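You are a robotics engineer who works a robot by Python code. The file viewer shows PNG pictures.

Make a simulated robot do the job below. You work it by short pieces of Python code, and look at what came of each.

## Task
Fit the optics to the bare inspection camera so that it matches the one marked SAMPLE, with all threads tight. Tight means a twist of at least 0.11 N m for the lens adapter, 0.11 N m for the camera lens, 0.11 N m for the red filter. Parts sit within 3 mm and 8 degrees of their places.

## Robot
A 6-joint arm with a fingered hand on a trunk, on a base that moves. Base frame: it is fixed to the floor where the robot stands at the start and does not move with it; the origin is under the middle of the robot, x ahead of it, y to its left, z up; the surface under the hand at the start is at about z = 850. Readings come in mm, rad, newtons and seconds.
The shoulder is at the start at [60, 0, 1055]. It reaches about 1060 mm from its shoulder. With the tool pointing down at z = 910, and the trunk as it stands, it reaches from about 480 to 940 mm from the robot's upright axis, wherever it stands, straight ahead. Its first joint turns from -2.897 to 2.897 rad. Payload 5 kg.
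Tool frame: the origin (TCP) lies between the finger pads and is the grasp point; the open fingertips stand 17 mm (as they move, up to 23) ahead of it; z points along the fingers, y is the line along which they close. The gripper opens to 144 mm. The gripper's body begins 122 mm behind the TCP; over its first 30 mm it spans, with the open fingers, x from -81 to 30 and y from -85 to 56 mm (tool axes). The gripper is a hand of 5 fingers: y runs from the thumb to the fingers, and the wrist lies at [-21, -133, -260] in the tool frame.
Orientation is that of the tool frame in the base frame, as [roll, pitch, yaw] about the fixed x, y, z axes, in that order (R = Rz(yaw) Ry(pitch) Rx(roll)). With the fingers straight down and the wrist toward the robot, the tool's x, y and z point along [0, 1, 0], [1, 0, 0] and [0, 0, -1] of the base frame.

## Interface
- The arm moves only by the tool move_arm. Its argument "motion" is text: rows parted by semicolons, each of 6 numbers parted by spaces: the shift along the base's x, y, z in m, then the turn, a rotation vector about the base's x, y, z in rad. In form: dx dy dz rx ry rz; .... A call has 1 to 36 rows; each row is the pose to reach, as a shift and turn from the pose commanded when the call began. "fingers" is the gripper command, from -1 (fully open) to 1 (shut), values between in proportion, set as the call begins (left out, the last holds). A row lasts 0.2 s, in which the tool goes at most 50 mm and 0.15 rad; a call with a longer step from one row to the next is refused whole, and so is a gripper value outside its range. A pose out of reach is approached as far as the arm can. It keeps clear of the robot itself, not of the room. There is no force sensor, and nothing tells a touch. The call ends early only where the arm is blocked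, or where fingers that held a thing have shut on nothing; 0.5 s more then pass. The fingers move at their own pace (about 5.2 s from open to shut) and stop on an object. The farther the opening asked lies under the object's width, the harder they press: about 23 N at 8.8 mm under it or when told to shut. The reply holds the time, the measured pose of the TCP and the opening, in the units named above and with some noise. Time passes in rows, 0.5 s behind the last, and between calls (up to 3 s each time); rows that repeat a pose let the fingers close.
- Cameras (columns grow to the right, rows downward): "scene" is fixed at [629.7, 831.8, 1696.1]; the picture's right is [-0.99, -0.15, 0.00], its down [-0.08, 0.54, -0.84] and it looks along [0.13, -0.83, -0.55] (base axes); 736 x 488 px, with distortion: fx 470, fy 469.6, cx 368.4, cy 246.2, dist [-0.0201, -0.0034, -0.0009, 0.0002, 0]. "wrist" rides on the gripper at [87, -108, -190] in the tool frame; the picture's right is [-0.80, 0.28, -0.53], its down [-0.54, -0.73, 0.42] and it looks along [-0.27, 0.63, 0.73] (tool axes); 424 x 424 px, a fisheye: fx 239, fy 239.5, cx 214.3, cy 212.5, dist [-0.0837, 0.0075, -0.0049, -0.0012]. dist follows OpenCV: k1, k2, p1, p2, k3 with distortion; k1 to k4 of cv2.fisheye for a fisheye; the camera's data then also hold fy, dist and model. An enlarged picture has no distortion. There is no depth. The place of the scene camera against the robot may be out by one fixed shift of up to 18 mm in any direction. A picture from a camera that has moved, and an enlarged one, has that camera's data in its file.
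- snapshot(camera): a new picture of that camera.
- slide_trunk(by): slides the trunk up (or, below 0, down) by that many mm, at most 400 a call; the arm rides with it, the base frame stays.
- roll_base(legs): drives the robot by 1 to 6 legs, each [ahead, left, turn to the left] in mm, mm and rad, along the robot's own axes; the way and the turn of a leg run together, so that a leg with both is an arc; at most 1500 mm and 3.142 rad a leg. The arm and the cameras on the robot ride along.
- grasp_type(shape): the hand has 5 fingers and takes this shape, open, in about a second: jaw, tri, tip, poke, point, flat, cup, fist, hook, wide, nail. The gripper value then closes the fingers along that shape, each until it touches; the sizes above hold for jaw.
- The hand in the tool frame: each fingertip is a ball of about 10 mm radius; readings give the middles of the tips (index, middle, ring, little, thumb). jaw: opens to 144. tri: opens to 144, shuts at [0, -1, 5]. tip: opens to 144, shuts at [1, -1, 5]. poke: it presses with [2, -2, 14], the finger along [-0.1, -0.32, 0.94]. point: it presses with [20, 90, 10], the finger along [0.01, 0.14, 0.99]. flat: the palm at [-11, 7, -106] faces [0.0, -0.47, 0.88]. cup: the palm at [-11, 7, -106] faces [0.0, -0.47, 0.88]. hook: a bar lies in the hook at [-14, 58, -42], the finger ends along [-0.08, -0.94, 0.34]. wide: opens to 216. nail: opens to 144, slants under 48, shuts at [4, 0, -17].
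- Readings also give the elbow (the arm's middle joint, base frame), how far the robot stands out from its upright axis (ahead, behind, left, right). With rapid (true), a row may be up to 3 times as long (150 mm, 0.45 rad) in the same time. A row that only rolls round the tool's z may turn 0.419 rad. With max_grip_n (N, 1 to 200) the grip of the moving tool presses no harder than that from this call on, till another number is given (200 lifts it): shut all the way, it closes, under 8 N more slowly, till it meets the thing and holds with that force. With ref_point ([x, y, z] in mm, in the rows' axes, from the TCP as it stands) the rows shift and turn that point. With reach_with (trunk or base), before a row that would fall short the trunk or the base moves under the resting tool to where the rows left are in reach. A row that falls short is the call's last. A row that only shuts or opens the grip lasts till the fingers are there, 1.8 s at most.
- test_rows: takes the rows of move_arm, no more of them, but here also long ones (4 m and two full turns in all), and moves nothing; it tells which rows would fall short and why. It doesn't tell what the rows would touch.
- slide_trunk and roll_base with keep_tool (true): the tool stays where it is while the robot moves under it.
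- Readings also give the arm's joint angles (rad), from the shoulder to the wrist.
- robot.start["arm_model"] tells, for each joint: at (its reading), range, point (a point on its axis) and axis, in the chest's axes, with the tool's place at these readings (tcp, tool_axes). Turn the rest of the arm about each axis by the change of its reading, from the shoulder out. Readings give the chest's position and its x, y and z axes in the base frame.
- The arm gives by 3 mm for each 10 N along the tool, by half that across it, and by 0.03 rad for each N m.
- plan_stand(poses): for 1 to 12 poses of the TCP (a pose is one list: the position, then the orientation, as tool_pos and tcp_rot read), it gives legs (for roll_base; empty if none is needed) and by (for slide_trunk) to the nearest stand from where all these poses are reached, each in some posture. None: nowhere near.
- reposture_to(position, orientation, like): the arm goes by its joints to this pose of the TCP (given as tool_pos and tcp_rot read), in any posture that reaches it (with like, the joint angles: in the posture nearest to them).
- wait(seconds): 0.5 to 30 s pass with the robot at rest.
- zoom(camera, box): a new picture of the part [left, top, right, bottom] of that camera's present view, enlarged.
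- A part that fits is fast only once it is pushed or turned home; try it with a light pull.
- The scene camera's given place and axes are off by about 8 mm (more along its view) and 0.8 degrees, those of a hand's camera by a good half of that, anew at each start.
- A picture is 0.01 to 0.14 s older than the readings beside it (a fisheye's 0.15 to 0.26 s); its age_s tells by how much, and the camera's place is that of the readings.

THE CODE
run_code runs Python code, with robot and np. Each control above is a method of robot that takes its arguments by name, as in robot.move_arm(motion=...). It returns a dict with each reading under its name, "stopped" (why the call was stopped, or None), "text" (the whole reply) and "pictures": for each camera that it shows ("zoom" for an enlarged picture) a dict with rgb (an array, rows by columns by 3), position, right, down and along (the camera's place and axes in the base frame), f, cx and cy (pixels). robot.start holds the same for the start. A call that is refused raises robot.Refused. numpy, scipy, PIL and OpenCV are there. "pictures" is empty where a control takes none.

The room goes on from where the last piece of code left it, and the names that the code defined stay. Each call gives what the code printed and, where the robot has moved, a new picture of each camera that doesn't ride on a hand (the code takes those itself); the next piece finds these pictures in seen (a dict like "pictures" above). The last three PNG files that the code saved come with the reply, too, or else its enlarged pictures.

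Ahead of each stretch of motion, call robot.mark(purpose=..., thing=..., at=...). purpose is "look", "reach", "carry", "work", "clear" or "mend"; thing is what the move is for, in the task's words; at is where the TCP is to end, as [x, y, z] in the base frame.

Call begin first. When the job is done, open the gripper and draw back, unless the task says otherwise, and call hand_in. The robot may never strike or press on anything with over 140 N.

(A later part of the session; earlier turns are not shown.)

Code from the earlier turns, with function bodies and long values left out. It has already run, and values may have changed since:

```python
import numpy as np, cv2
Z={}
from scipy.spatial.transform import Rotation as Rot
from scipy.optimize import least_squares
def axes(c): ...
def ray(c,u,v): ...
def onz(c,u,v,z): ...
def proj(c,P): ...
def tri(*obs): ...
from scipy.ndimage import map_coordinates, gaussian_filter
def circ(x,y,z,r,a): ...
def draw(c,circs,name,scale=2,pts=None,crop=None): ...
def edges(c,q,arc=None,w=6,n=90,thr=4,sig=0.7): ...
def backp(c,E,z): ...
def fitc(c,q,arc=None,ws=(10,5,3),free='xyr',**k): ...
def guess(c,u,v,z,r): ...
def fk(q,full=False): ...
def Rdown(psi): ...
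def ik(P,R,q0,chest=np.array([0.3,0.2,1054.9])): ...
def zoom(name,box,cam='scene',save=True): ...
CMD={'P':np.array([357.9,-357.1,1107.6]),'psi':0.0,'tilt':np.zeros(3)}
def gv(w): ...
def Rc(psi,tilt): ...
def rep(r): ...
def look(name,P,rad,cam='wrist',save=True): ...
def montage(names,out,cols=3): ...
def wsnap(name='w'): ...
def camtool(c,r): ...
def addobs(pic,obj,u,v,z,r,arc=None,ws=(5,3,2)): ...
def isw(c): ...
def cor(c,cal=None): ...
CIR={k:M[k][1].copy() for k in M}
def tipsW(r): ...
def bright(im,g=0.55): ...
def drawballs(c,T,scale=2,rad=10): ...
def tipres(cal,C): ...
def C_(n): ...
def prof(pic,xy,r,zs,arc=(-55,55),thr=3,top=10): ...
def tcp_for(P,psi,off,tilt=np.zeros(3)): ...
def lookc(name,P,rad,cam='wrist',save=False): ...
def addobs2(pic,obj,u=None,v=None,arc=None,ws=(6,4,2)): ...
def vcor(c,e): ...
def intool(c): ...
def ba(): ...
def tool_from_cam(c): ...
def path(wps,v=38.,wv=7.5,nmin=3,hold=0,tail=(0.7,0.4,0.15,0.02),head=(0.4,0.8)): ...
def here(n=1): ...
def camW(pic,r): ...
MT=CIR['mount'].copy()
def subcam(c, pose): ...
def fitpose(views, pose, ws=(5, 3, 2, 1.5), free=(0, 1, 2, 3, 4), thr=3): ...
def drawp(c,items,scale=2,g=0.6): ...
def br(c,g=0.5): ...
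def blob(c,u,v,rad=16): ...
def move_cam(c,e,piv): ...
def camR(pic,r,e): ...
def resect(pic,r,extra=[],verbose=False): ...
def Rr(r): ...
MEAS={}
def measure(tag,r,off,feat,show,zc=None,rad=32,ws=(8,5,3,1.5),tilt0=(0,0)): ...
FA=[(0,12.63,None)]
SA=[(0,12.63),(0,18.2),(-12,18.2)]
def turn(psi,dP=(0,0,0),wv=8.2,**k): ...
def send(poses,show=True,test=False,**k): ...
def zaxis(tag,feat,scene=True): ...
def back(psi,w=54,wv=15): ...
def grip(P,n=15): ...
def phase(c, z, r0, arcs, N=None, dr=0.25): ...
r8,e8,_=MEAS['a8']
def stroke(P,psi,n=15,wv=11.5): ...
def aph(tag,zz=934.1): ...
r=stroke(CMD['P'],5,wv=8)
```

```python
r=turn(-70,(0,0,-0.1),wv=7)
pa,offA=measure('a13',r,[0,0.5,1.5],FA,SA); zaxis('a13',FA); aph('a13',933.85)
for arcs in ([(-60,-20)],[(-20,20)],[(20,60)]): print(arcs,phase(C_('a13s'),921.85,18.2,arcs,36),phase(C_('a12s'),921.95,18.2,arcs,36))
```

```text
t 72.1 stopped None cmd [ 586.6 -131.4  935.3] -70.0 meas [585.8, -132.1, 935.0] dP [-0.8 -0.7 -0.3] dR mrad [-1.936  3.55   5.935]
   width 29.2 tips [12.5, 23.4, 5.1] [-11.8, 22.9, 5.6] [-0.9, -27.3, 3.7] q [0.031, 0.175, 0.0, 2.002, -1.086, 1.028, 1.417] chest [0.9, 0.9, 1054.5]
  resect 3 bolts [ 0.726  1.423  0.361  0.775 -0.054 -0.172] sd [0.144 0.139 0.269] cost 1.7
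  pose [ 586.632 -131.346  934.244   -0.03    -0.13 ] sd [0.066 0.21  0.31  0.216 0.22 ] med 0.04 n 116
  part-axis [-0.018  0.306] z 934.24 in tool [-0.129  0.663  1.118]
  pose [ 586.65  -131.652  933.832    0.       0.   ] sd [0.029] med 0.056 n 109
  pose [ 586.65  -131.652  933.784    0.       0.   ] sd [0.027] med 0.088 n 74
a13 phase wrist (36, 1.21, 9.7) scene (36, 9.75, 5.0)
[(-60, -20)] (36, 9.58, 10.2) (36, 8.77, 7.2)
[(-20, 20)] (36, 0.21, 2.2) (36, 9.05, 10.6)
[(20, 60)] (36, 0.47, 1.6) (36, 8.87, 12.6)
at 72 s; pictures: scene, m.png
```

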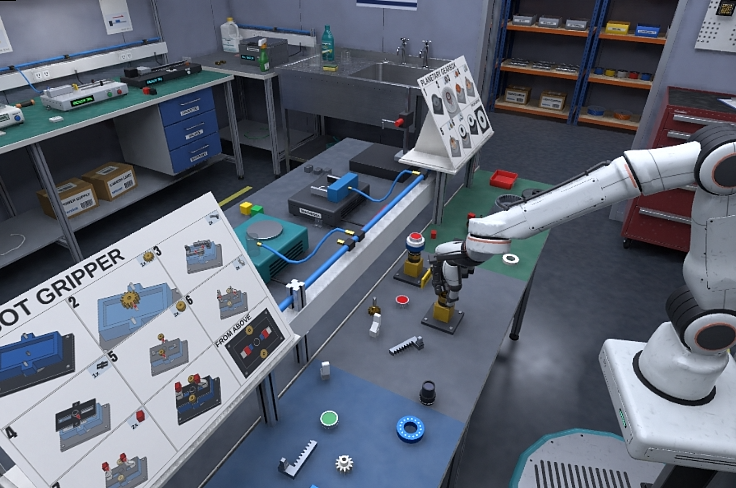

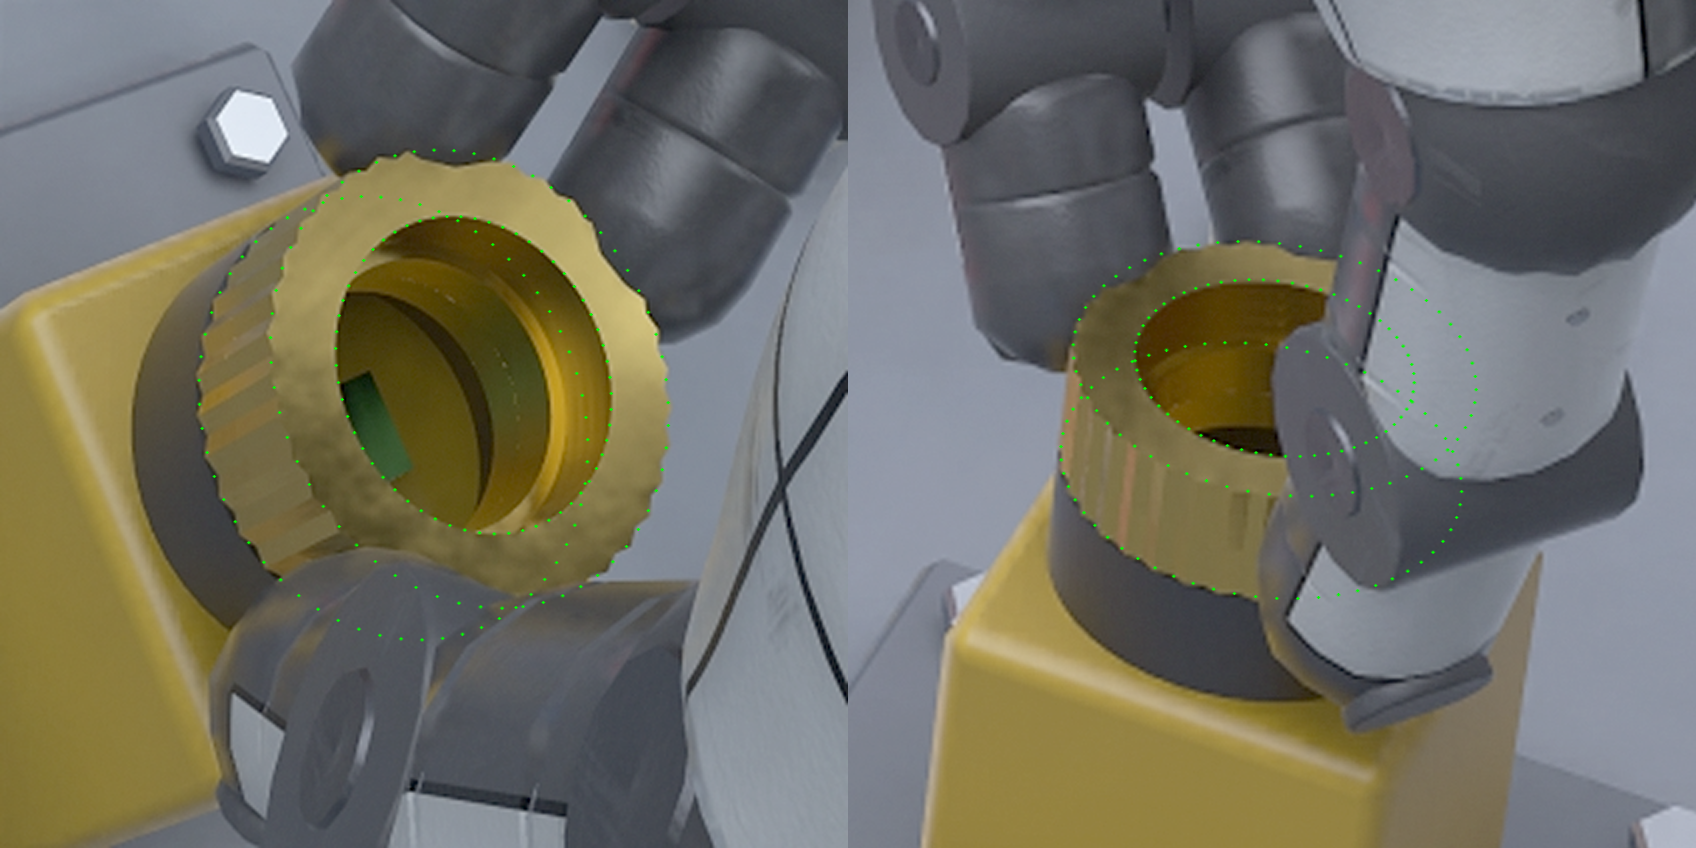

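```python
def yawcam(tag):
    P,Rm=tool_from_cam(Z[tag+'b']); return 1000*Rot.from_matrix(Rm@Rc(CMD['psi'],CMD['tilt']).T).as_rotvec()
print('cam dR',yawcam('a13'))
r=turn(-85,wv=4)
pa,offA=measure('a14',r,[0,0.5,1.5],FA,SA); zaxis('a14',FA); aph('a14',933.85); print('cam dR',yawcam('a14'))
print(phase(C_('a14s'),921.85,18.2,[(-60,-20)],36))
```

```text
cam dR [-0.131  3.748  3.423]
t 73.5 stopped None cmd [ 586.6 -131.4  935.3] -85.0 meas [588.0, -131.7, 934.8] dP [ 1.4 -0.3 -0.5] dR mrad [2.49  1.234 9.732]
   width 29.5 tips [12.6, 21.7, 5.6] [-12.1, 23.7, 5.3] [1.5, -25.0, 3.6] q [0.003, 0.257, 0.0, 1.89, -1.096, 1.25, 1.525] chest [0.0, 1.0, 1054.5]
  resect 3 bolts [ 0.938  0.891  1.271 -0.668  0.996  7.712] sd [0.148 0.136 0.258] cost 12.79
  pose [ 586.818 -131.816  934.167    0.389    0.046] sd [0.117 0.182 0.305 0.204 0.216] med 0.037 n 118
  part-axis [ 0.168 -0.164] z 934.17 in tool [-2.206  0.801  1.904]
  pose [ 586.65  -131.652  934.195    0.       0.   ] sd [0.036] med 0.089 n 60
  pose [ 586.65  -131.652  934.126    0.       0.   ] sd [0.07] med 0.135 n 12
a14 phase wrist (36, 6.05, 10.3) scene (36, 6.26, 2.3)
cam dR [5.931 0.57  9.731]
(36, 8.42, 2.5)
at 74 s; pictures: scene, m.png
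```

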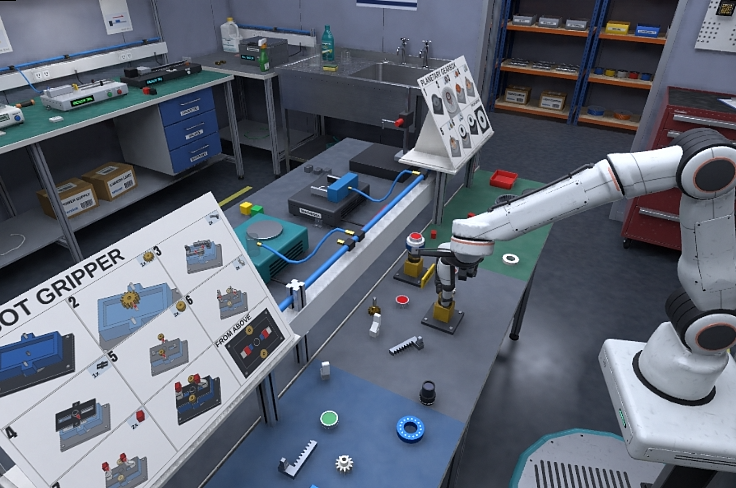

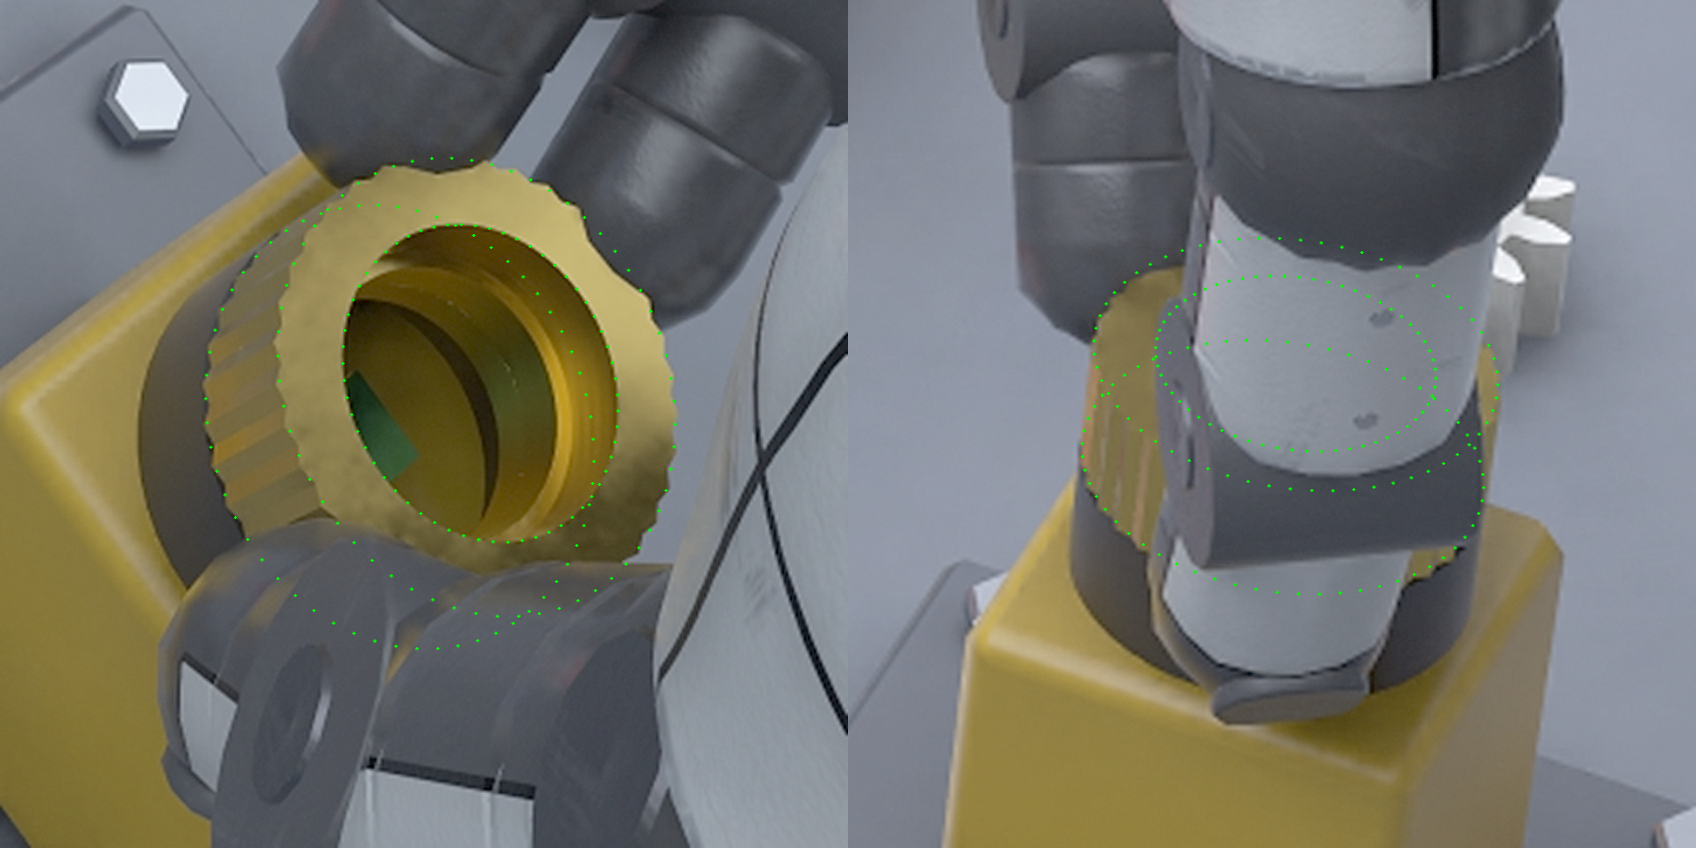

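```python
L=CIR['lens'].copy()
robot.mark(purpose='clear',thing='lens adapter',at=[586.6,-131.4,965])
r=send(here(1),fingers=gv(56))
robot.mark(purpose='reach',thing='camera lens',at=[L[0],L[1],873])
r=send(path([(CMD['P']+[0,0,28],-78),([596,-30,985],-40),([610,120,960],5),([L[0],L[1],928],15),([L[0],L[1],905],15)],v=32)); R15=dict(r)
lookc('l15',[L[0],L[1],880],45); lookc('l15s',[L[0],L[1],885],50,'scene'); lookc('a15s',[*MT[:2],927],35,'scene')
c=camW('l15',r)
FL=[(0,11.34,None),(0,14.0,None)]
pl=fitpose([(br(c),FL)],[*L[:3],0,0],free=(0,1,2),ws=(6,4,2,1.5))
print('adapter',fitpose([(br(C_('a15s')),FA)],[*MT[:2],933.8,0,0],free=(2,)),phase(C_('a15s'),921.85,18.2,[(-55,55)],36))
montage([drawp(c,[(pl,FL)]),drawp(C_('l15s'),[([*L[:3],0,0],FL)])[60:908,312:1160]],'m')
```

```text
t 75.2 stopped None cmd [ 586.6 -131.4  935.3] -85.0 meas [586.7, -132.2, 934.6] dP [ 0.1 -0.8 -0.7] dR mrad [5.219 4.477 1.722]
   width 55.7 tips [13.1, 37.6, 6.2] [-11.8, 38.6, 5.5] [-0.5, -38.6, 3.9] q [0.005, 0.258, 0.0, 1.888, -1.096, 1.257, 1.525] chest [-0.4, 0.9, 1054.5]
t 79.1 stopped None cmd [612.289 139.762 905.   ] 15.0 meas [611.3, 139.4, 905.2] dP [-0.989 -0.362  0.2  ] dR mrad [1.778 1.091 1.405]
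   width 56.1 tips [13.1, 37.6, 6.2] [-11.8, 38.6, 5.5] [-0.5, -38.6, 3.9] q [-0.192, 0.162, 0.0, 2.101, 0.12, 0.278, -0.309] chest [-0.5, 1.3, 1054.5]
  pose [611.637 140.082 899.491   0.      0.   ] sd [0.095 0.042 0.15 ] med 0.056 n 230
  pose [ 586.65  -131.652  933.672    0.       0.   ] sd [0.02] med 0.057 n 112
adapter [ 586.65  -131.652  933.672    0.       0.   ] (36, 7.47, 7.3)
at 79 s; pictures: scene, m.png
```

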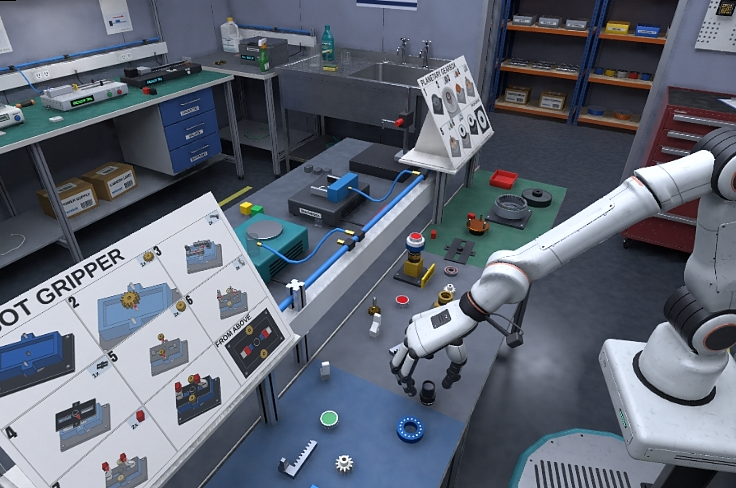

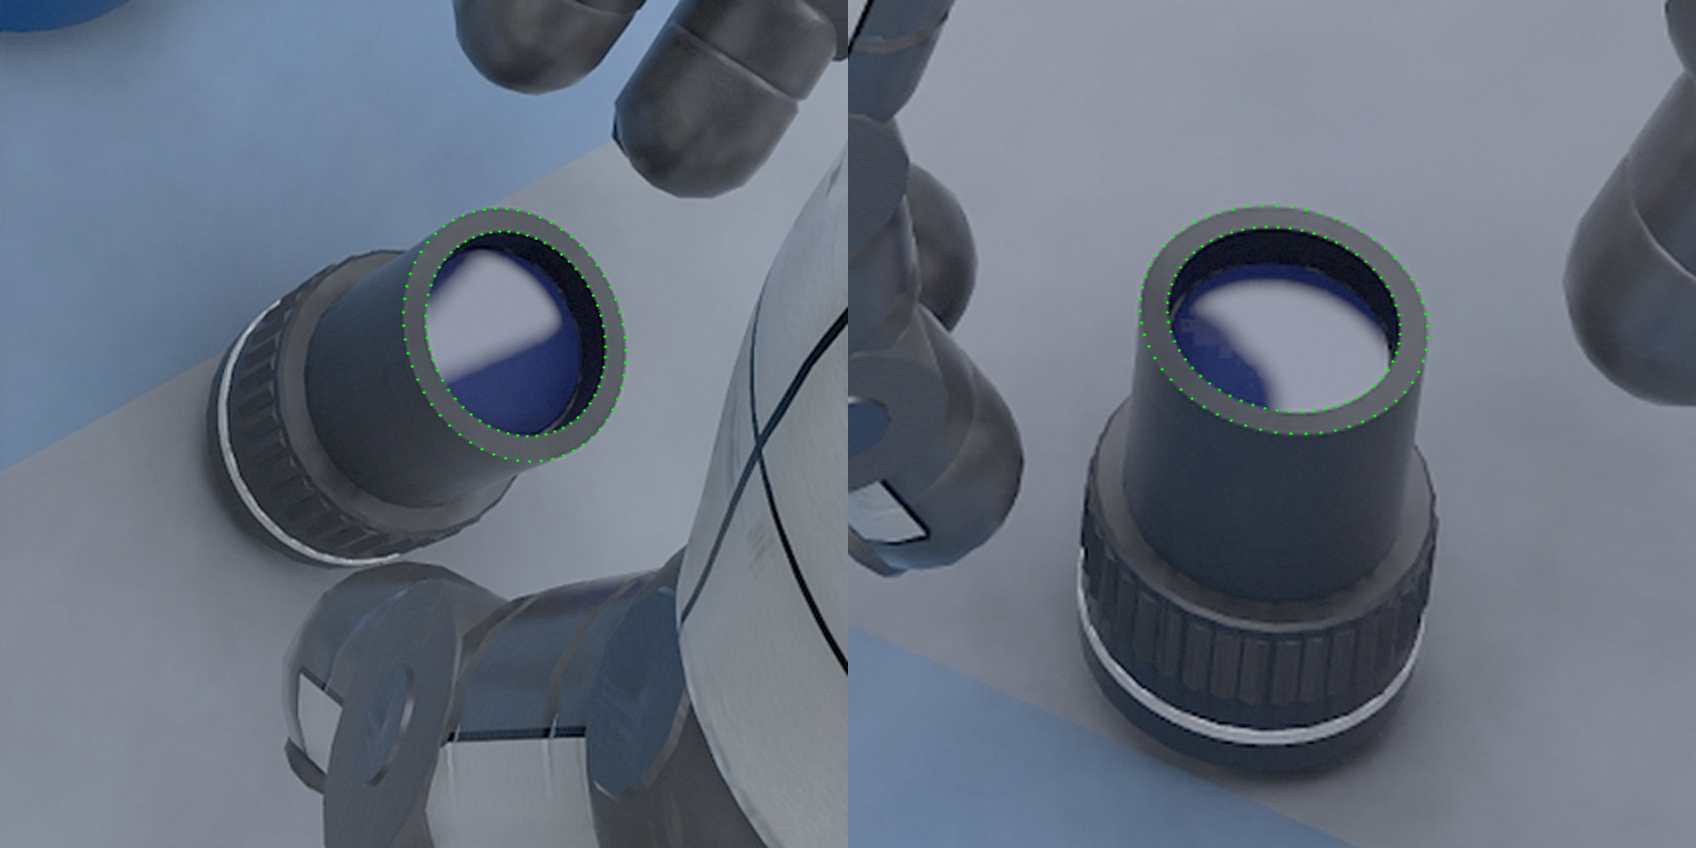

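```python
cs_=br(C_('l15s')); cw_=br(c)
for nm,dz,r0 in [('barrel foot',-24.6,14),('white top',-39.2,17.7),('white bot',-41.1,17.7),('body bot',-46.6,17.4)]:
    E1=edges(cs_,[*L[:2],L[2]+dz,r0],(-70,70),2.5); E2=edges(cw_,[*pl[:2],pl[2]+dz,r0],(-70,70),2.5)
    s=least_squares(lambda p:np.r_[np.linalg.norm(backp(cs_,E1,L[2]+p[0])[:,:2]-L[:2],axis=1),np.linalg.norm(backp(cw_,E2,pl[2]+p[0])[:,:2]-pl[:2],axis=1)]-p[1],[dz,r0],loss='cauchy',f_scale=0.1); print(nm,s.x,np.median(abs(s.fun)))
G=np.r_[CMD['P'][:2]+[-0.2,0.5],872.3]
robot.mark(purpose='reach',thing='camera lens',at=G.tolist())
r=send(path([(G,15)],v=16,tail=(0.7,0.3)),fingers=gv(48))
r=send(here(1),fingers=1,max_grip_n=15); R16=dict(r)
lookc('l16',[L[0],L[1],880],45); c=camW('l16',r)
if 24<r['width']<36:
    H=tcp_for([*MT[:2],933.7+5+23.5],15,[0,0.5,0])
    robot.mark(purpose='carry',thing='camera lens',at=(H-[0,0,6]).tolist())
    r=send(path([(G+[0,0,35],15),([607,85,975],15),([591,-85,1000],15),(H+[0,0,14],15),(H,15)],v=32)); R17=dict(r)
    lookc('l17c',[*MT[:2],872],72); lookc('l17b',[*MT[:2],960],42); lookc('l17s',[*MT[:2],958],48,'scene')
    e=resect('l17c',r); p=[*(r['tool_pos']+Rr(r)@[0,0.5,-27.3]+e[:3]),0,0]
    montage([drawp(camR('l17b',r,e),[(p,FL)]),drawp(C_('l17s'),[(p,FL)])[60:908,312:1160]],'m')
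```

```text
barrel foot [-25.172  13.79 ] 0.07226915053412242
white top [-39.8    17.291] 0.09355418497372625
white bot [-42.263  17.081] 0.07011788708499367
body bot [-47.403  17.249] 0.14955862469565417
t 80.4 stopped None cmd [612.089 140.262 872.3  ] 15.0 meas [611.1, 140.8, 871.0] dP [-0.989  0.538 -1.3  ] dR mrad [1.518 2.057 1.406]
   width 47.1 tips [11.7, 33.2, 5.0] [-13.7, 35.1, 4.5] [0.5, -35.3, 3.8] q [-0.194, 0.22, 0.0, 2.126, 0.236, 0.185, -0.377] chest [-0.4, 1.3, 1054.5]
t 82.3 stopped None cmd [612.089 140.262 872.3  ] 15.0 meas [611.1, 140.8, 871.4] dP [-0.989  0.538 -0.9  ] dR mrad [1.778 1.091 1.405]
   width 25.7 tips [11.8, 20.7, 4.8] [-12.4, 21.2, 5.9] [-0.1, -24.9, 3.6] q [-0.194, 0.22, 0.0, 2.126, 0.234, 0.185, -0.377] chest [-0.4, 1.3, 1054.5]
t 85.6 stopped None cmd [ 586.167 -131.781  962.2  ] 15.0 meas [586.9, -132.6, 961.7] dP [ 0.733 -0.819 -0.5  ] dR mrad [3.447 2.58  3.407]
   width 27.2 tips [11.8, 20.7, 4.8] [-13.2, 22.4, 4.6] [1.1, -24.9, 3.7] q [0.438, 0.099, 0.0, 2.018, 0.525, 0.738, -1.395] chest [-0.5, 0.5, 1054.5]
  resect 3 bolts [-0.846  0.624  5.089  1.038 -0.    -1.29 ] sd [0.177 0.2   0.294] cost 15.63
at 86 s; pictures: scene, m.png
```

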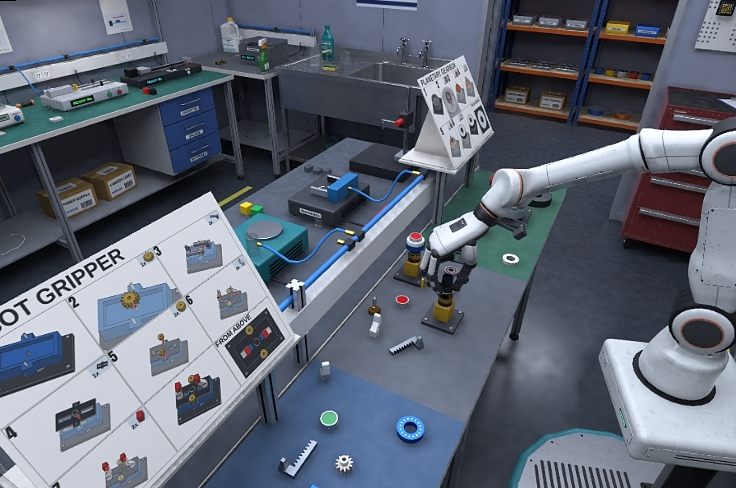

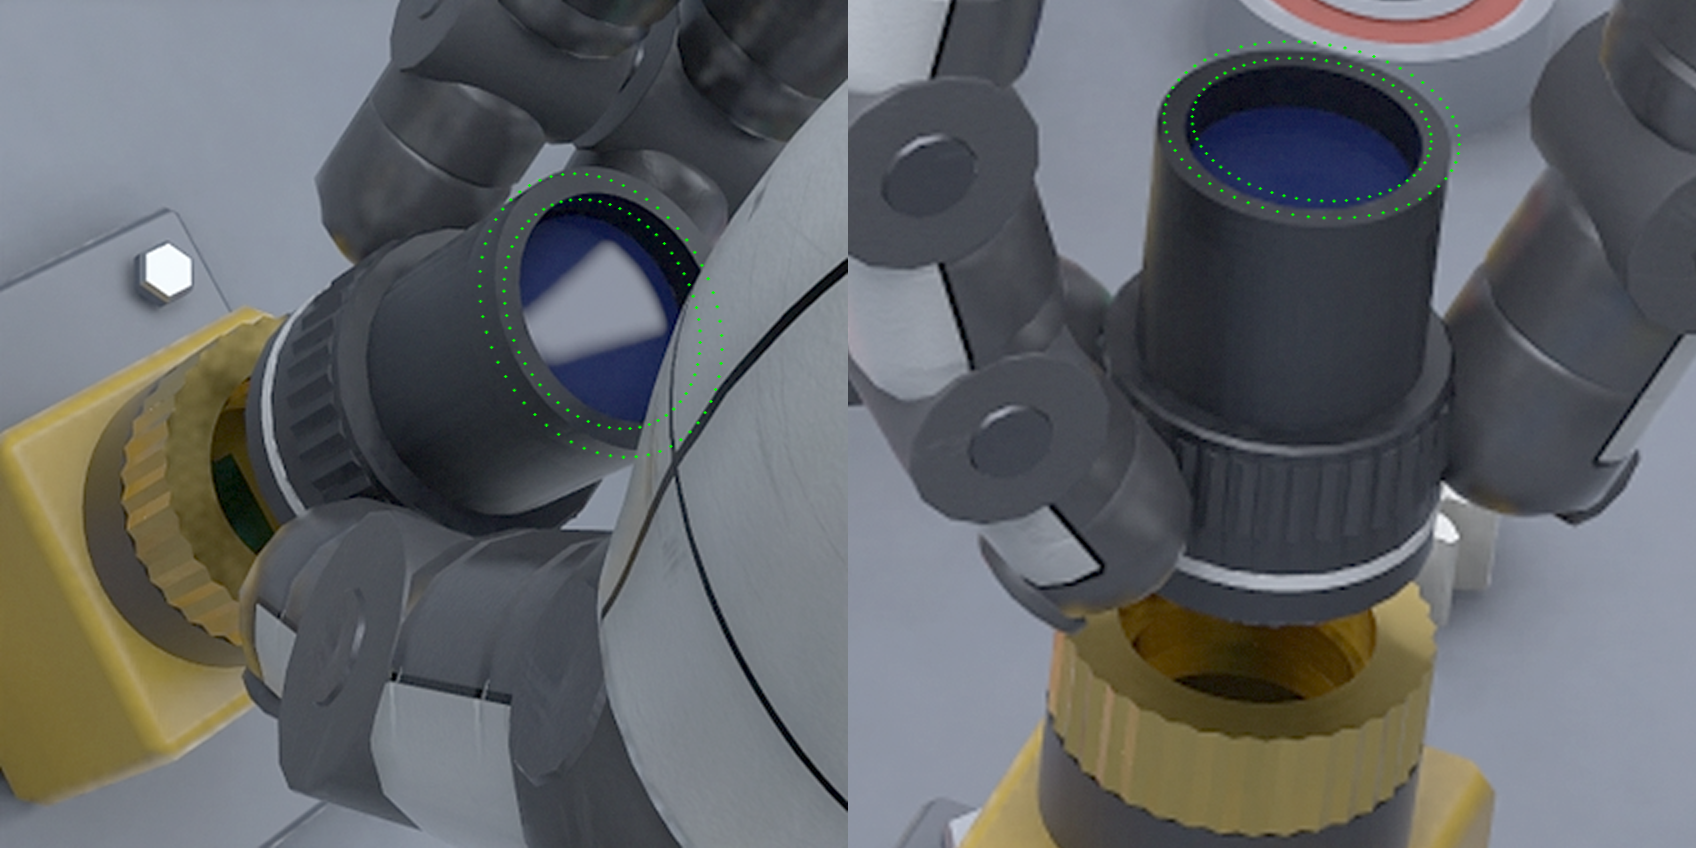

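```python
cw=br(camW('l17b',R17)); cs2=br(C_('l17s'))
P0=onz(cw,310,155,990.5); pw=fitpose([(cw,[(0,11.34,(-170,60)),(0,14,(-170,60))])],[*P0,0,0],free=(0,1,2))
P0=onz(cs2,(1305-848+312)/2,(137+60)/2,991); ps=fitpose([(cs2,FL)],[*P0,0,0],free=(0,1))
FEAT=[[0,11.34],[0,14.0],[-24.8,14.0],[-39.3,17.6],[-41.5,17.6]]
V=[(cs_,np.r_[L[:3],0,0],[None,None,(-75,75),(-80,80),(-80,80)]),(cw_,pl,[None,None,(-75,75),(-80,60),(-80,60)]),(cw,pw,[(-170,60),(-170,60),(-75,50),(-75,15),(-75,15)]),(cs2,ps,[None,None,(-60,75),(-25,75),(-25,75)])]
for it in range(3):
    D=[[edges(subcam(c_,p_),[0,0,*FEAT[j]],arcs[j],[2.5,2,1.5][it],n=60,thr=3) for j in range(5)] for c_,p_,arcs in V]
    def un(x): return [[0,x[0]],[0,x[1]],[x[2],x[1]],[x[3],x[5]],[x[4],x[5]]],[V[0][1],np.r_[x[6:9],0,0],x[9:14],np.r_[x[14:17],x[12:14]]]
    def res(x):
        F,PP=un(x); return np.concatenate([np.linalg.norm(backp(subcam(V[i][0],PP[i]),D[i][j],F[j][0])[:,:2],axis=1)-F[j][1] for i in range(4) for j in range(5)]+[[(x[16]-x[11]-1)*0.1]])
    s=least_squares(res,np.r_[FEAT[0][1],FEAT[1][1],FEAT[2][0],FEAT[3][0],FEAT[4][0],FEAT[3][1],V[1][1][:3],V[2][1],V[3][1][:3]],loss='cauchy',f_scale=0.1)
    FEAT,PP=un(s.x); V=[(V[i][0],PP[i],V[i][2]) for i in range(4)]
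print(np.array(FEAT),PP,np.median(abs(s.fun)))
pw,ps=PP[2],PP[3]
offL=Rr(R17).T@(pw[:3]-R17['tool_pos']); print('top in tool',offL)
def bottom(p,h): return p[:3]+Rot.from_rotvec(np.radians([p[3],p[4],0])).apply([0,0,-h])
print('bottom',bottom(pw,50.8)-[*MT[:2],933.7],bottom(ps,50.8)-[*MT[:2],933.7])
montage([drawp(cw,[(pw,FEAT)],g=1),drawp(cs2,[(ps,FEAT)],g=1)[60:908,312:1160]],'m')
```

```text
pose [ 588.618 -133.094  989.905    0.       0.   ] sd [0.161 0.052 0.21 ] med 0.051 n 146
  pose [ 587.087 -134.685  991.       0.       0.   ] sd [0.017 0.022] med 0.076 n 220
[[  0.     11.341]
 [  0.     14.048]
 [-24.799  14.048]
 [-40.168  17.044]
 [-42.326  17.044]] [array([612.289, 139.762, 900.773,   0.   ,   0.   ]), array([612.326, 139.825, 898.465,   0.   ,   0.   ]), array([ 588.392, -133.047,  990.227,   -0.249,    0.472]), array([ 586.998, -136.775,  989.433,   -0.249,    0.472])] 0.05801659732327025
top in tool [ -0.708   1.278 -28.532]
bottom [ 1.324 -1.616  5.729] [-0.071 -5.344  4.935]
at 86 s; pictures: m.png
```

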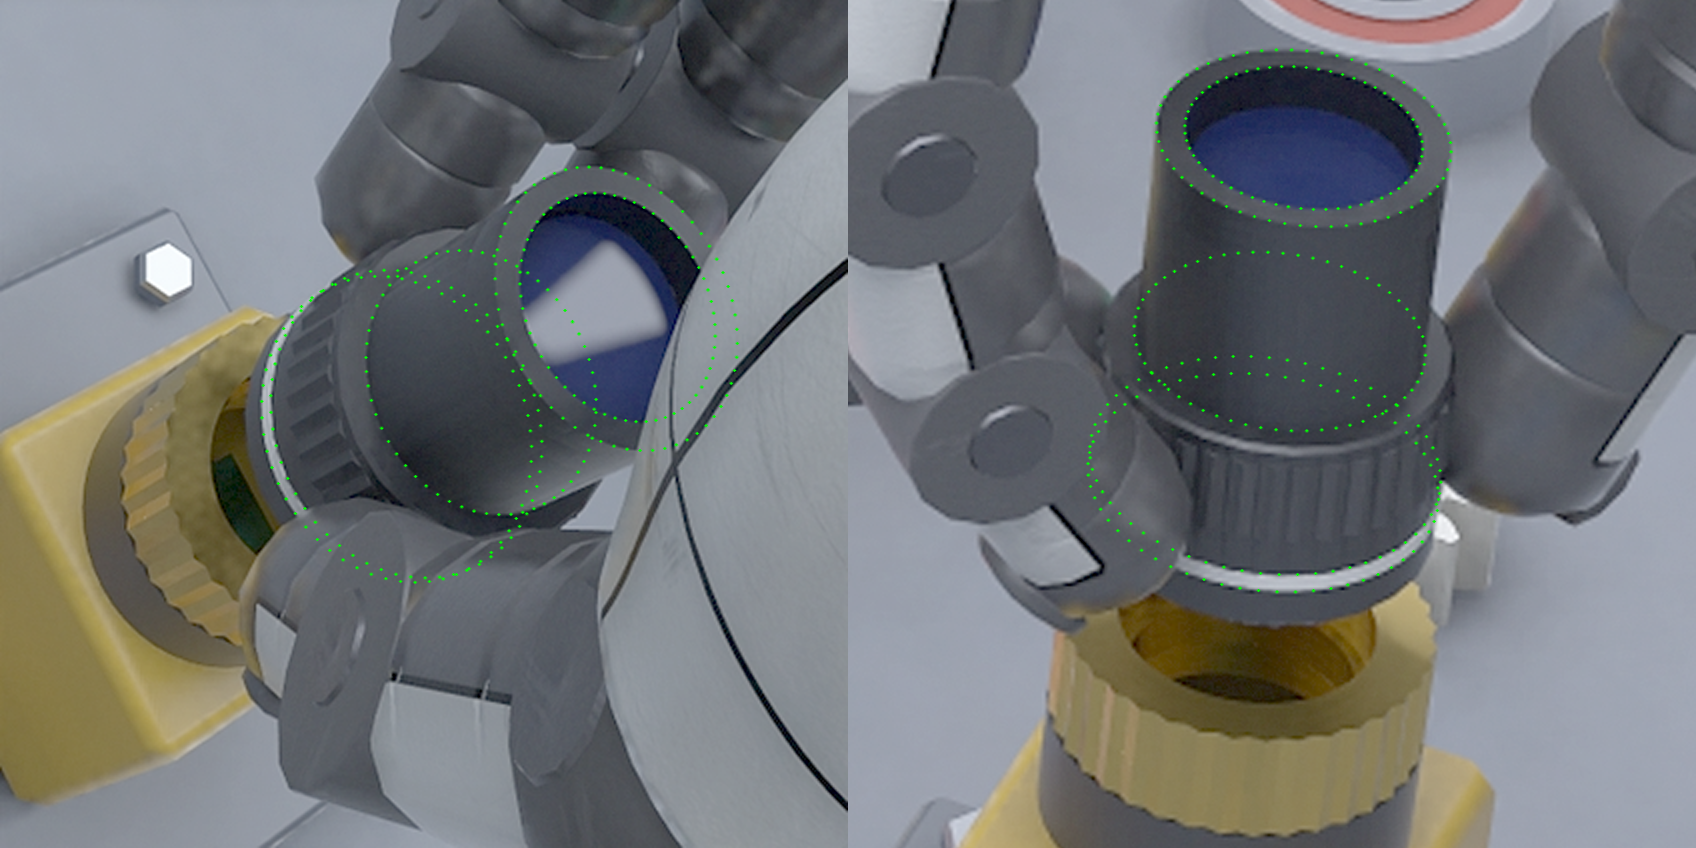

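```python
LW=[(*FEAT[j],a) for j,a in enumerate([(-170,60),(-170,60),(-75,50),(-75,15),(-75,15)])]
LS=[(*FEAT[j],a) for j,a in enumerate([None,None,(-60,75),(-25,75),(-25,75)])]
def measure2(tag,r,off,fw,fs,show,h,rad=42,zc=None,ws=(6,4,2.5,1.5),tilt0=(0,0)):
    P=np.array(r['tool_pos'])+Rr(r)@np.array(off); zc=zc or P[2]-h*0.6
    lookc(tag+'c',[MT[0],MT[1],872],72); lookc(tag+'b',[P[0],P[1],zc],rad); lookc(tag+'s',[P[0],P[1],zc],48,'scene')
    e=resect(tag+'c',r); c=br(camR(tag+'b',r,e),0.6); s=br(C_(tag+'s'),0.6)
    p=fitpose([(c,fw)],[*(P+e[:3]),*tilt0],ws=ws); o=Rr(r).T@(p[:3]-e[:3]-r['tool_pos'])
    if fs: p=fitpose([(c,fw),(s,fs)],p,ws=ws)
    print('  top-axis',p[:2]-MT[:2],'z',round(p[2],2),'bottom-axis',bottom(p,h)-[*MT[:2],0],'in tool',o)
    MEAS[tag]=(dict(r),e,p)
    montage([drawp(c,[(p,show)],g=1),drawp(s,[(p,show)],g=1)[60:908,312:1160]],'m'); return p,o
r=send(path([(CMD['P']+[-0.25,1.1,-5.3],15)],v=4))
pl,offL=measure2('l18',r,offL,LW,LS,FEAT,50.8)
```

```text
t 86.7 stopped None cmd [ 585.917 -130.681  956.9  ] 15.0 meas [585.6, -132.7, 956.7] dP [-0.317 -2.019 -0.2  ] dR mrad [1.778 1.091 1.405]
   width 27.0 tips [11.8, 20.7, 4.8] [-13.2, 22.4, 4.6] [0.0, -25.0, 4.0] q [0.436, 0.103, 0.0, 2.028, 0.543, 0.723, -1.405] chest [1.1, -1.3, 1055.2]
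  resect 3 bolts [ 0.155  1.687  1.381  0.824  0.545 -0.186] sd [0.165 0.185 0.285] cost 3.01
  pose [ 587.191 -131.705  986.794   -0.275    0.409] sd [0.093 0.032 0.125 0.071 0.058] med 0.05 n 236
  pose [ 587.083 -131.697  986.948   -0.147    0.352] sd [0.011 0.017 0.015 0.04  0.04 ] med 0.057 n 539
  top-axis [ 0.433 -0.046] z 986.95 bottom-axis [  0.121  -0.176 936.149] in tool [ -0.984   1.189 -28.716]
at 87 s; pictures: scene, m.png
```

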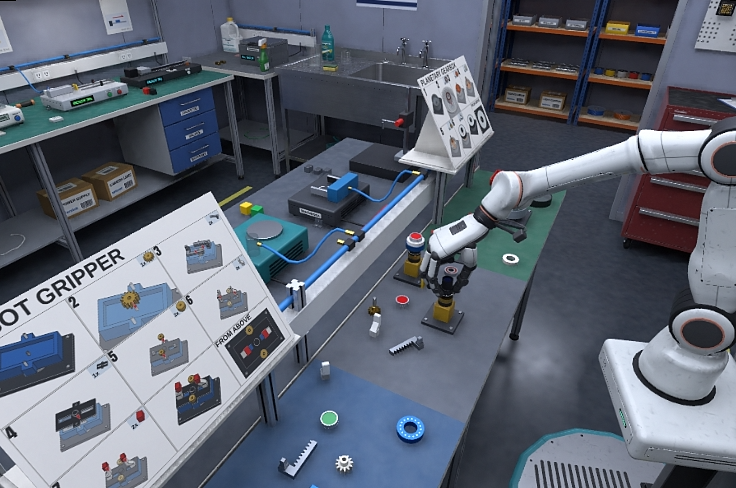

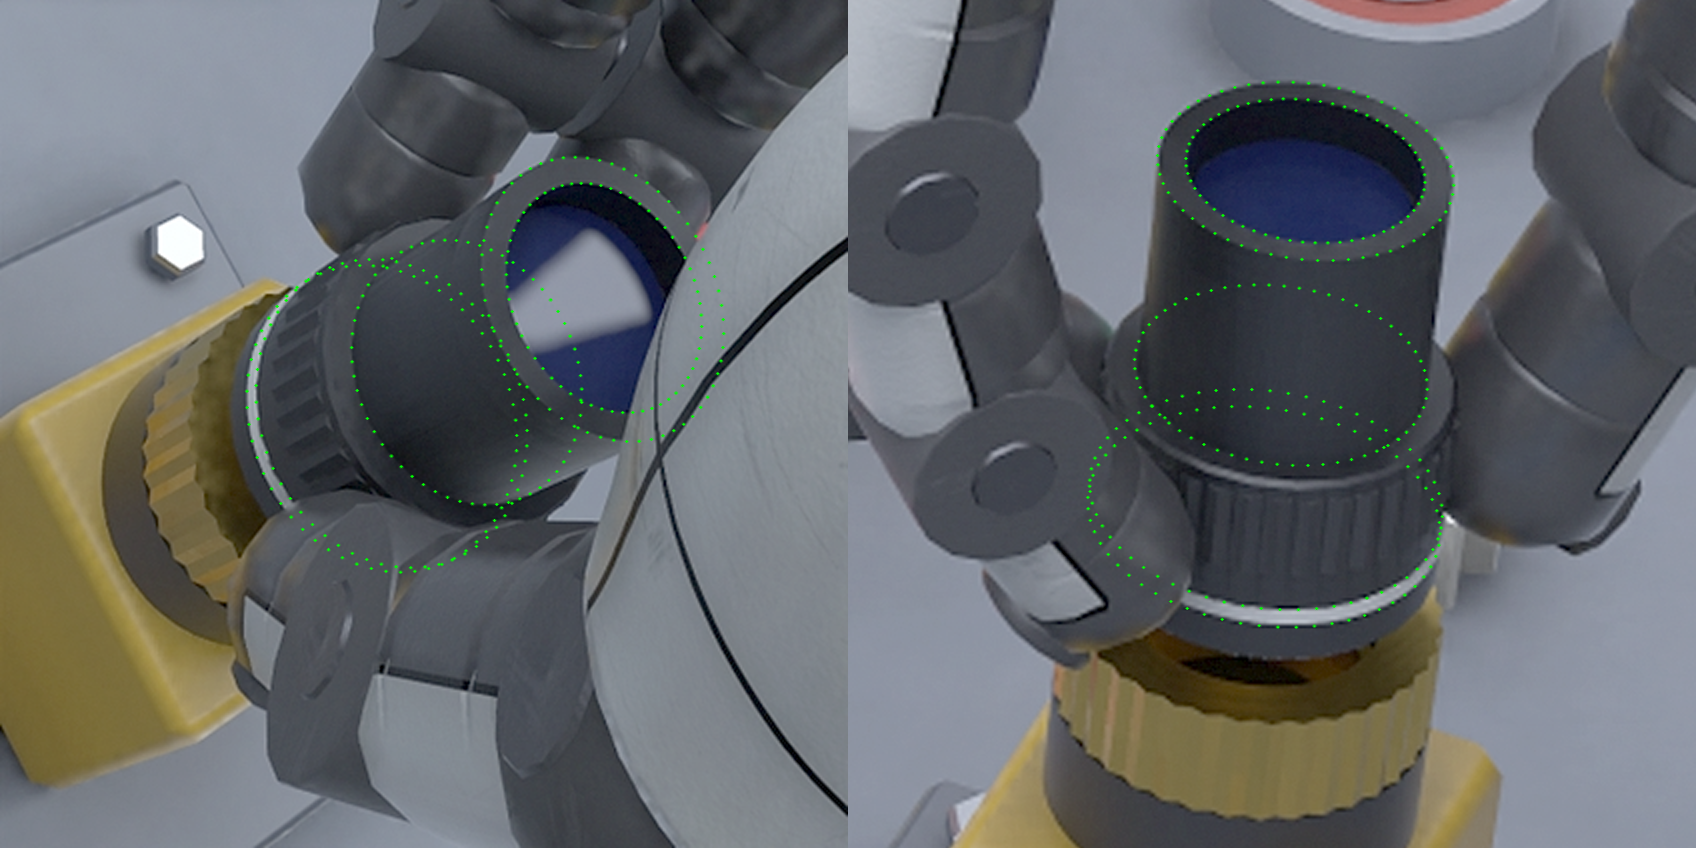

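```python
r=send(path([(CMD['P']+[-0.1,0.1,-5.2],15)],v=3))
pl,offL=measure2('l19',r,offL,LW,LS,FEAT,50.8)
def orbit(psi,off,dz,A=None,wv=8.3,head=(0.5,),tail=(0.6,0.25,0.03)):
    pp=path([(CMD['P'],psi)],wv=wv,head=head,tail=tail); off=np.array([off[0],off[1],0.]); A0=CMD['P']+Rc(CMD['psi'],CMD['tilt'])@off; out=[]
    for P,ps_,t in pp:
        f=(ps_-CMD['psi'])/(psi-CMD['psi']); a=A0.copy(); a[2]+=dz*f
        if A is not None: a[:2]+=(np.array(A)-A0[:2])*min(1,2*f)
        out.append((a-Rc(ps_,t)@off,ps_,t))
    return out
if pl[2]-50.8<933.2:
    robot.mark(purpose='work',thing='camera lens',at=[586.6,-131.4,950])
    r=send(orbit(-230,[-0.6,0.8],-0.7,A=[586.7,-131.3]))
    pl,offL=measure2('l20',r,offL,LW,None,FEAT,50.8); zaxis('l20',LW,False)
```

```text
t 88.0 stopped None cmd [ 585.817 -130.581  951.7  ] 15.0 meas [585.3, -131.3, 952.4] dP [-0.517 -0.719  0.7  ] dR mrad [ 2.345 -1.019  1.403]
   width 27.1 tips [11.8, 20.7, 4.8] [-13.2, 22.4, 4.6] [0.0, -25.0, 4.0] q [0.436, 0.108, 0.0, 2.033, 0.56, 0.71, -1.417] chest [1.0, -1.1, 1055.3]
  resect 3 bolts [0.191 0.364 1.461 0.292 0.638 0.036] sd [0.159 0.177 0.279] cost 1.7
  pose [ 586.793 -131.759  982.434    0.122   -0.16 ] sd [0.092 0.032 0.124 0.073 0.055] med 0.048 n 233
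  pose [ 586.654 -131.86   982.843    0.343    0.03 ] sd [0.015 0.026 0.02  0.045 0.055] med 0.074 n 476
  top-axis [ 0.004 -0.208] z 982.84 bottom-axis [ -0.023   0.096 932.044] in tool [ -1.076   1.089 -28.573]
t 94.9 stopped None cmd [ 586.755 -132.299  951.   ] -230.0 meas [586.2, -132.1, 952.3] dP [-0.555  0.199  1.3  ] dR mrad [-1.35   4.088 -0.542]
   width 27.5 tips [11.8, 20.7, 4.8] [-13.2, 22.4, 4.6] [1.6, -24.9, 4.4] q [0.337, 0.714, 0.0, 1.154, -0.534, 2.321, 2.817] chest [1.5, -1.2, 1055.2]
  resect 2 bolts [ 0.692 -0.536  0.877 -0.838 -1.737  5.878] sd [0.17  0.211 0.393] cost 8.14
  pose [ 586.407 -131.559  982.306    0.088   -0.206] sd [0.023 0.109 0.142 0.054 0.086] med 0.051 n 226
  top-axis [-0.243  0.093] z 982.31 bottom-axis [ -0.061   0.171 931.506] in tool [ -0.204   1.184 -29.128]
  pose [ 586.65  -131.652  982.549    0.       0.   ] sd [0.021] med 0.059 n 165
at 95 s; pictures: scene, m.png
```

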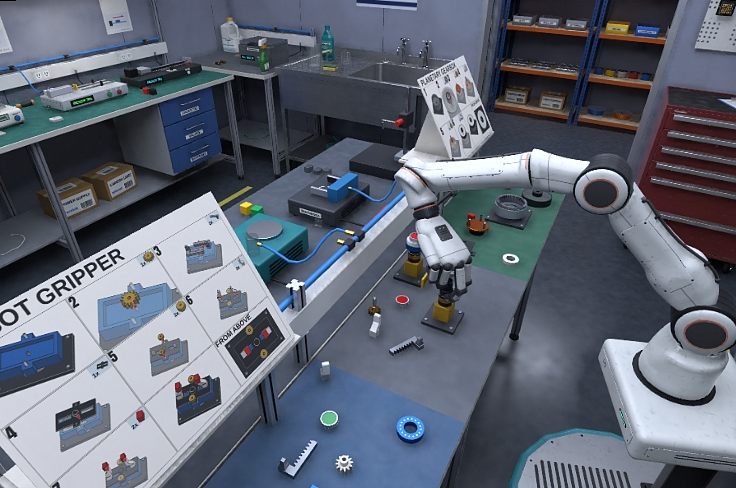

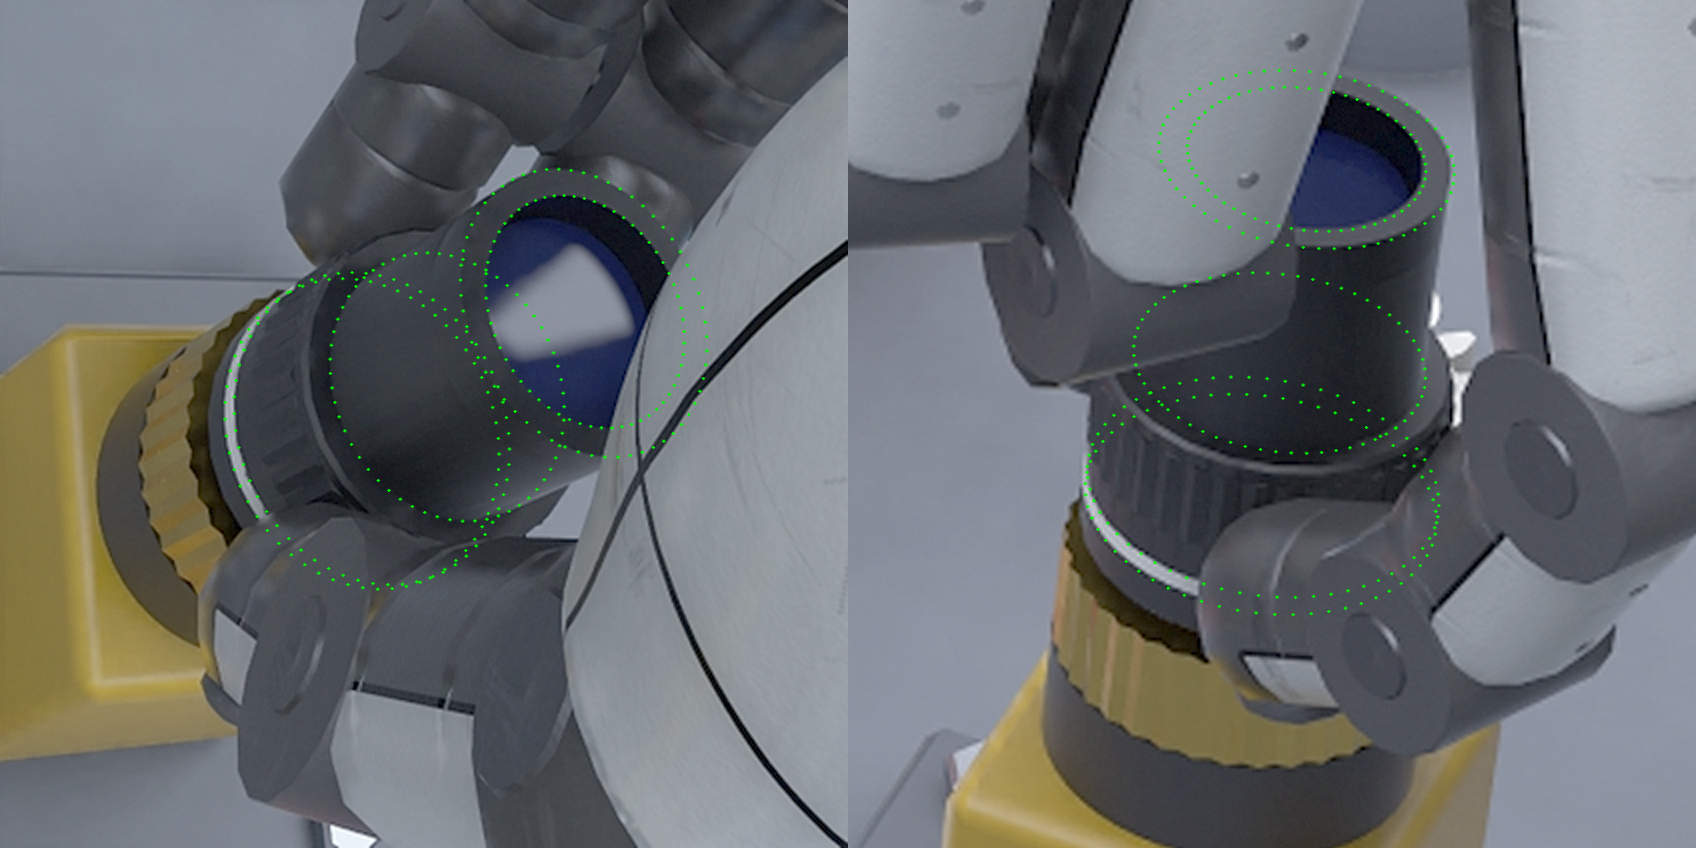

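```python
LZ=[(0,11.34,(20,150)),(0,14.05,(20,120))]
def lz(tag,z0,f=LZ): return round(fitpose([(br(C_(tag+'s'),0.6),f)],[*MT[:2],z0,0,0],free=(2,),ws=(3,2,1.5))[2],2)
z19,z20=lz('l19',982.7),lz('l20',982.2)
WR=[(*FEAT[3],(-60,-25)),(*FEAT[4],(-60,-25))]
print(z19,z20,'white ring',lz('l20',982.2,WR))
sp=fitpose([(br(C_('sample2'),0.6),WR)],[*CIR['sred'][:2],980.7,0,0],free=(2,),ws=(3,2,1.5))
sb=fitpose([(br(C_('sample2'),0.6),[(-12,18.5,(-60,60))])],[*CIR['sred'][:2],922.2,0,0],free=(2,),ws=(3,2,1.5))
bb=fitpose([(br(C_('l20s'),0.6),[(-12,18.5,(-60,60))])],[*MT[:2],922,0,0],free=(2,),ws=(3,2,1.5))
print('seat expected',sp[2]-sb[2]+bb[2])
if z19-z20>0.25:
    r=back(98)
    r=send([(np.array([586.6,-131.5,951.8]),98,CMD['tilt'])],fingers=1,max_grip_n=15)
    r=stroke(CMD['P'],-230)
    pl,offL=measure2('l21',r,[0,0.5,-29],LW,None,FEAT,50.8); print(lz('l21',981.5),lz('l21',981.5,WR))
```

```text
pose [ 586.65  -131.652  983.075    0.       0.   ] sd [0.031] med 0.095 n 66
  pose [ 586.65  -131.652  982.45     0.       0.   ] sd [0.034] med 0.103 n 71
  pose [ 586.65  -131.652  982.556    0.       0.   ] sd [0.047] med 0.065 n 22
983.07 982.45 white ring 982.56
  pose [ 681.769 -313.214  980.834    0.       0.   ] sd [0.052] med 0.068 n 14
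  pose [ 681.769 -313.214  922.306    0.       0.   ] sd [0.021] med 0.078 n 40
  pose [ 586.65  -131.652  921.891    0.       0.   ] sd [0.028] med 0.067 n 40
seat expected 980.419158781876
t 102.2 stopped None cmd [ 586.755 -132.299  951.   ] 98.0 meas [587.1, -133.3, 952.2] dP [ 0.345 -1.001  1.2  ] dR mrad [-1.577 -0.222 -0.034]
   width 53.6 tips [13.2, 37.0, 4.8] [-13.6, 36.1, 5.1] [0.2, -37.8, 4.0] q [0.433, 0.585, 0.0, 1.367, -0.091, 1.918, -2.866] chest [2.3, 0.2, 1054.7]
t 102.9 stopped None cmd [ 586.6 -131.5  951.8] 98.0 meas [587.2, -132.4, 950.9] dP [ 0.6 -0.9 -0.9] dR mrad [-3.122  3.602 -1.028]
   width 41.3 tips [12.6, 29.9, 5.1] [-12.8, 29.6, 4.8] [-0.2, -31.9, 3.6] q [0.433, 0.581, 0.0, 1.372, -0.089, 1.916, -2.862] chest [2.2, 0.2, 1054.7]
t 110.2 stopped None cmd [ 586.6 -131.5  951.8] -230.0 meas [586.8, -131.0, 950.0] dP [ 0.2  0.5 -1.8] dR mrad [-1.476  2.678  1.46 ]
   width 25.7 tips [11.4, 22.1, 5.4] [-13.3, 20.4, 5.0] [1.1, -23.5, 4.2] q [0.337, 0.716, 0.0, 1.159, -0.527, 2.313, 2.822] chest [2.8, 0.3, 1054.7]
  resect 2 bolts [ 0.855 -1.373  0.818 -1.087 -1.72   5.866] sd [0.166 0.208 0.39 ] cost 9.03
  pose [ 588.035 -133.234  980.674    0.552   -0.077] sd [0.055 0.172 0.218 0.139 0.127] med 0.063 n 73
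  top-axis [ 1.385 -1.583] z 980.67 bottom-axis [  1.453  -1.093 929.876] in tool [  0.353  -0.886 -29.855]
  pose [ 586.65  -131.652  981.736    0.       0.   ] sd [0.026] med 0.051 n 74
  pose [ 586.65  -131.652  981.919    0.       0.   ] sd [0.041] med 0.062 n 22
981.74 981.92
at 110 s; pictures: scene, m.png
```

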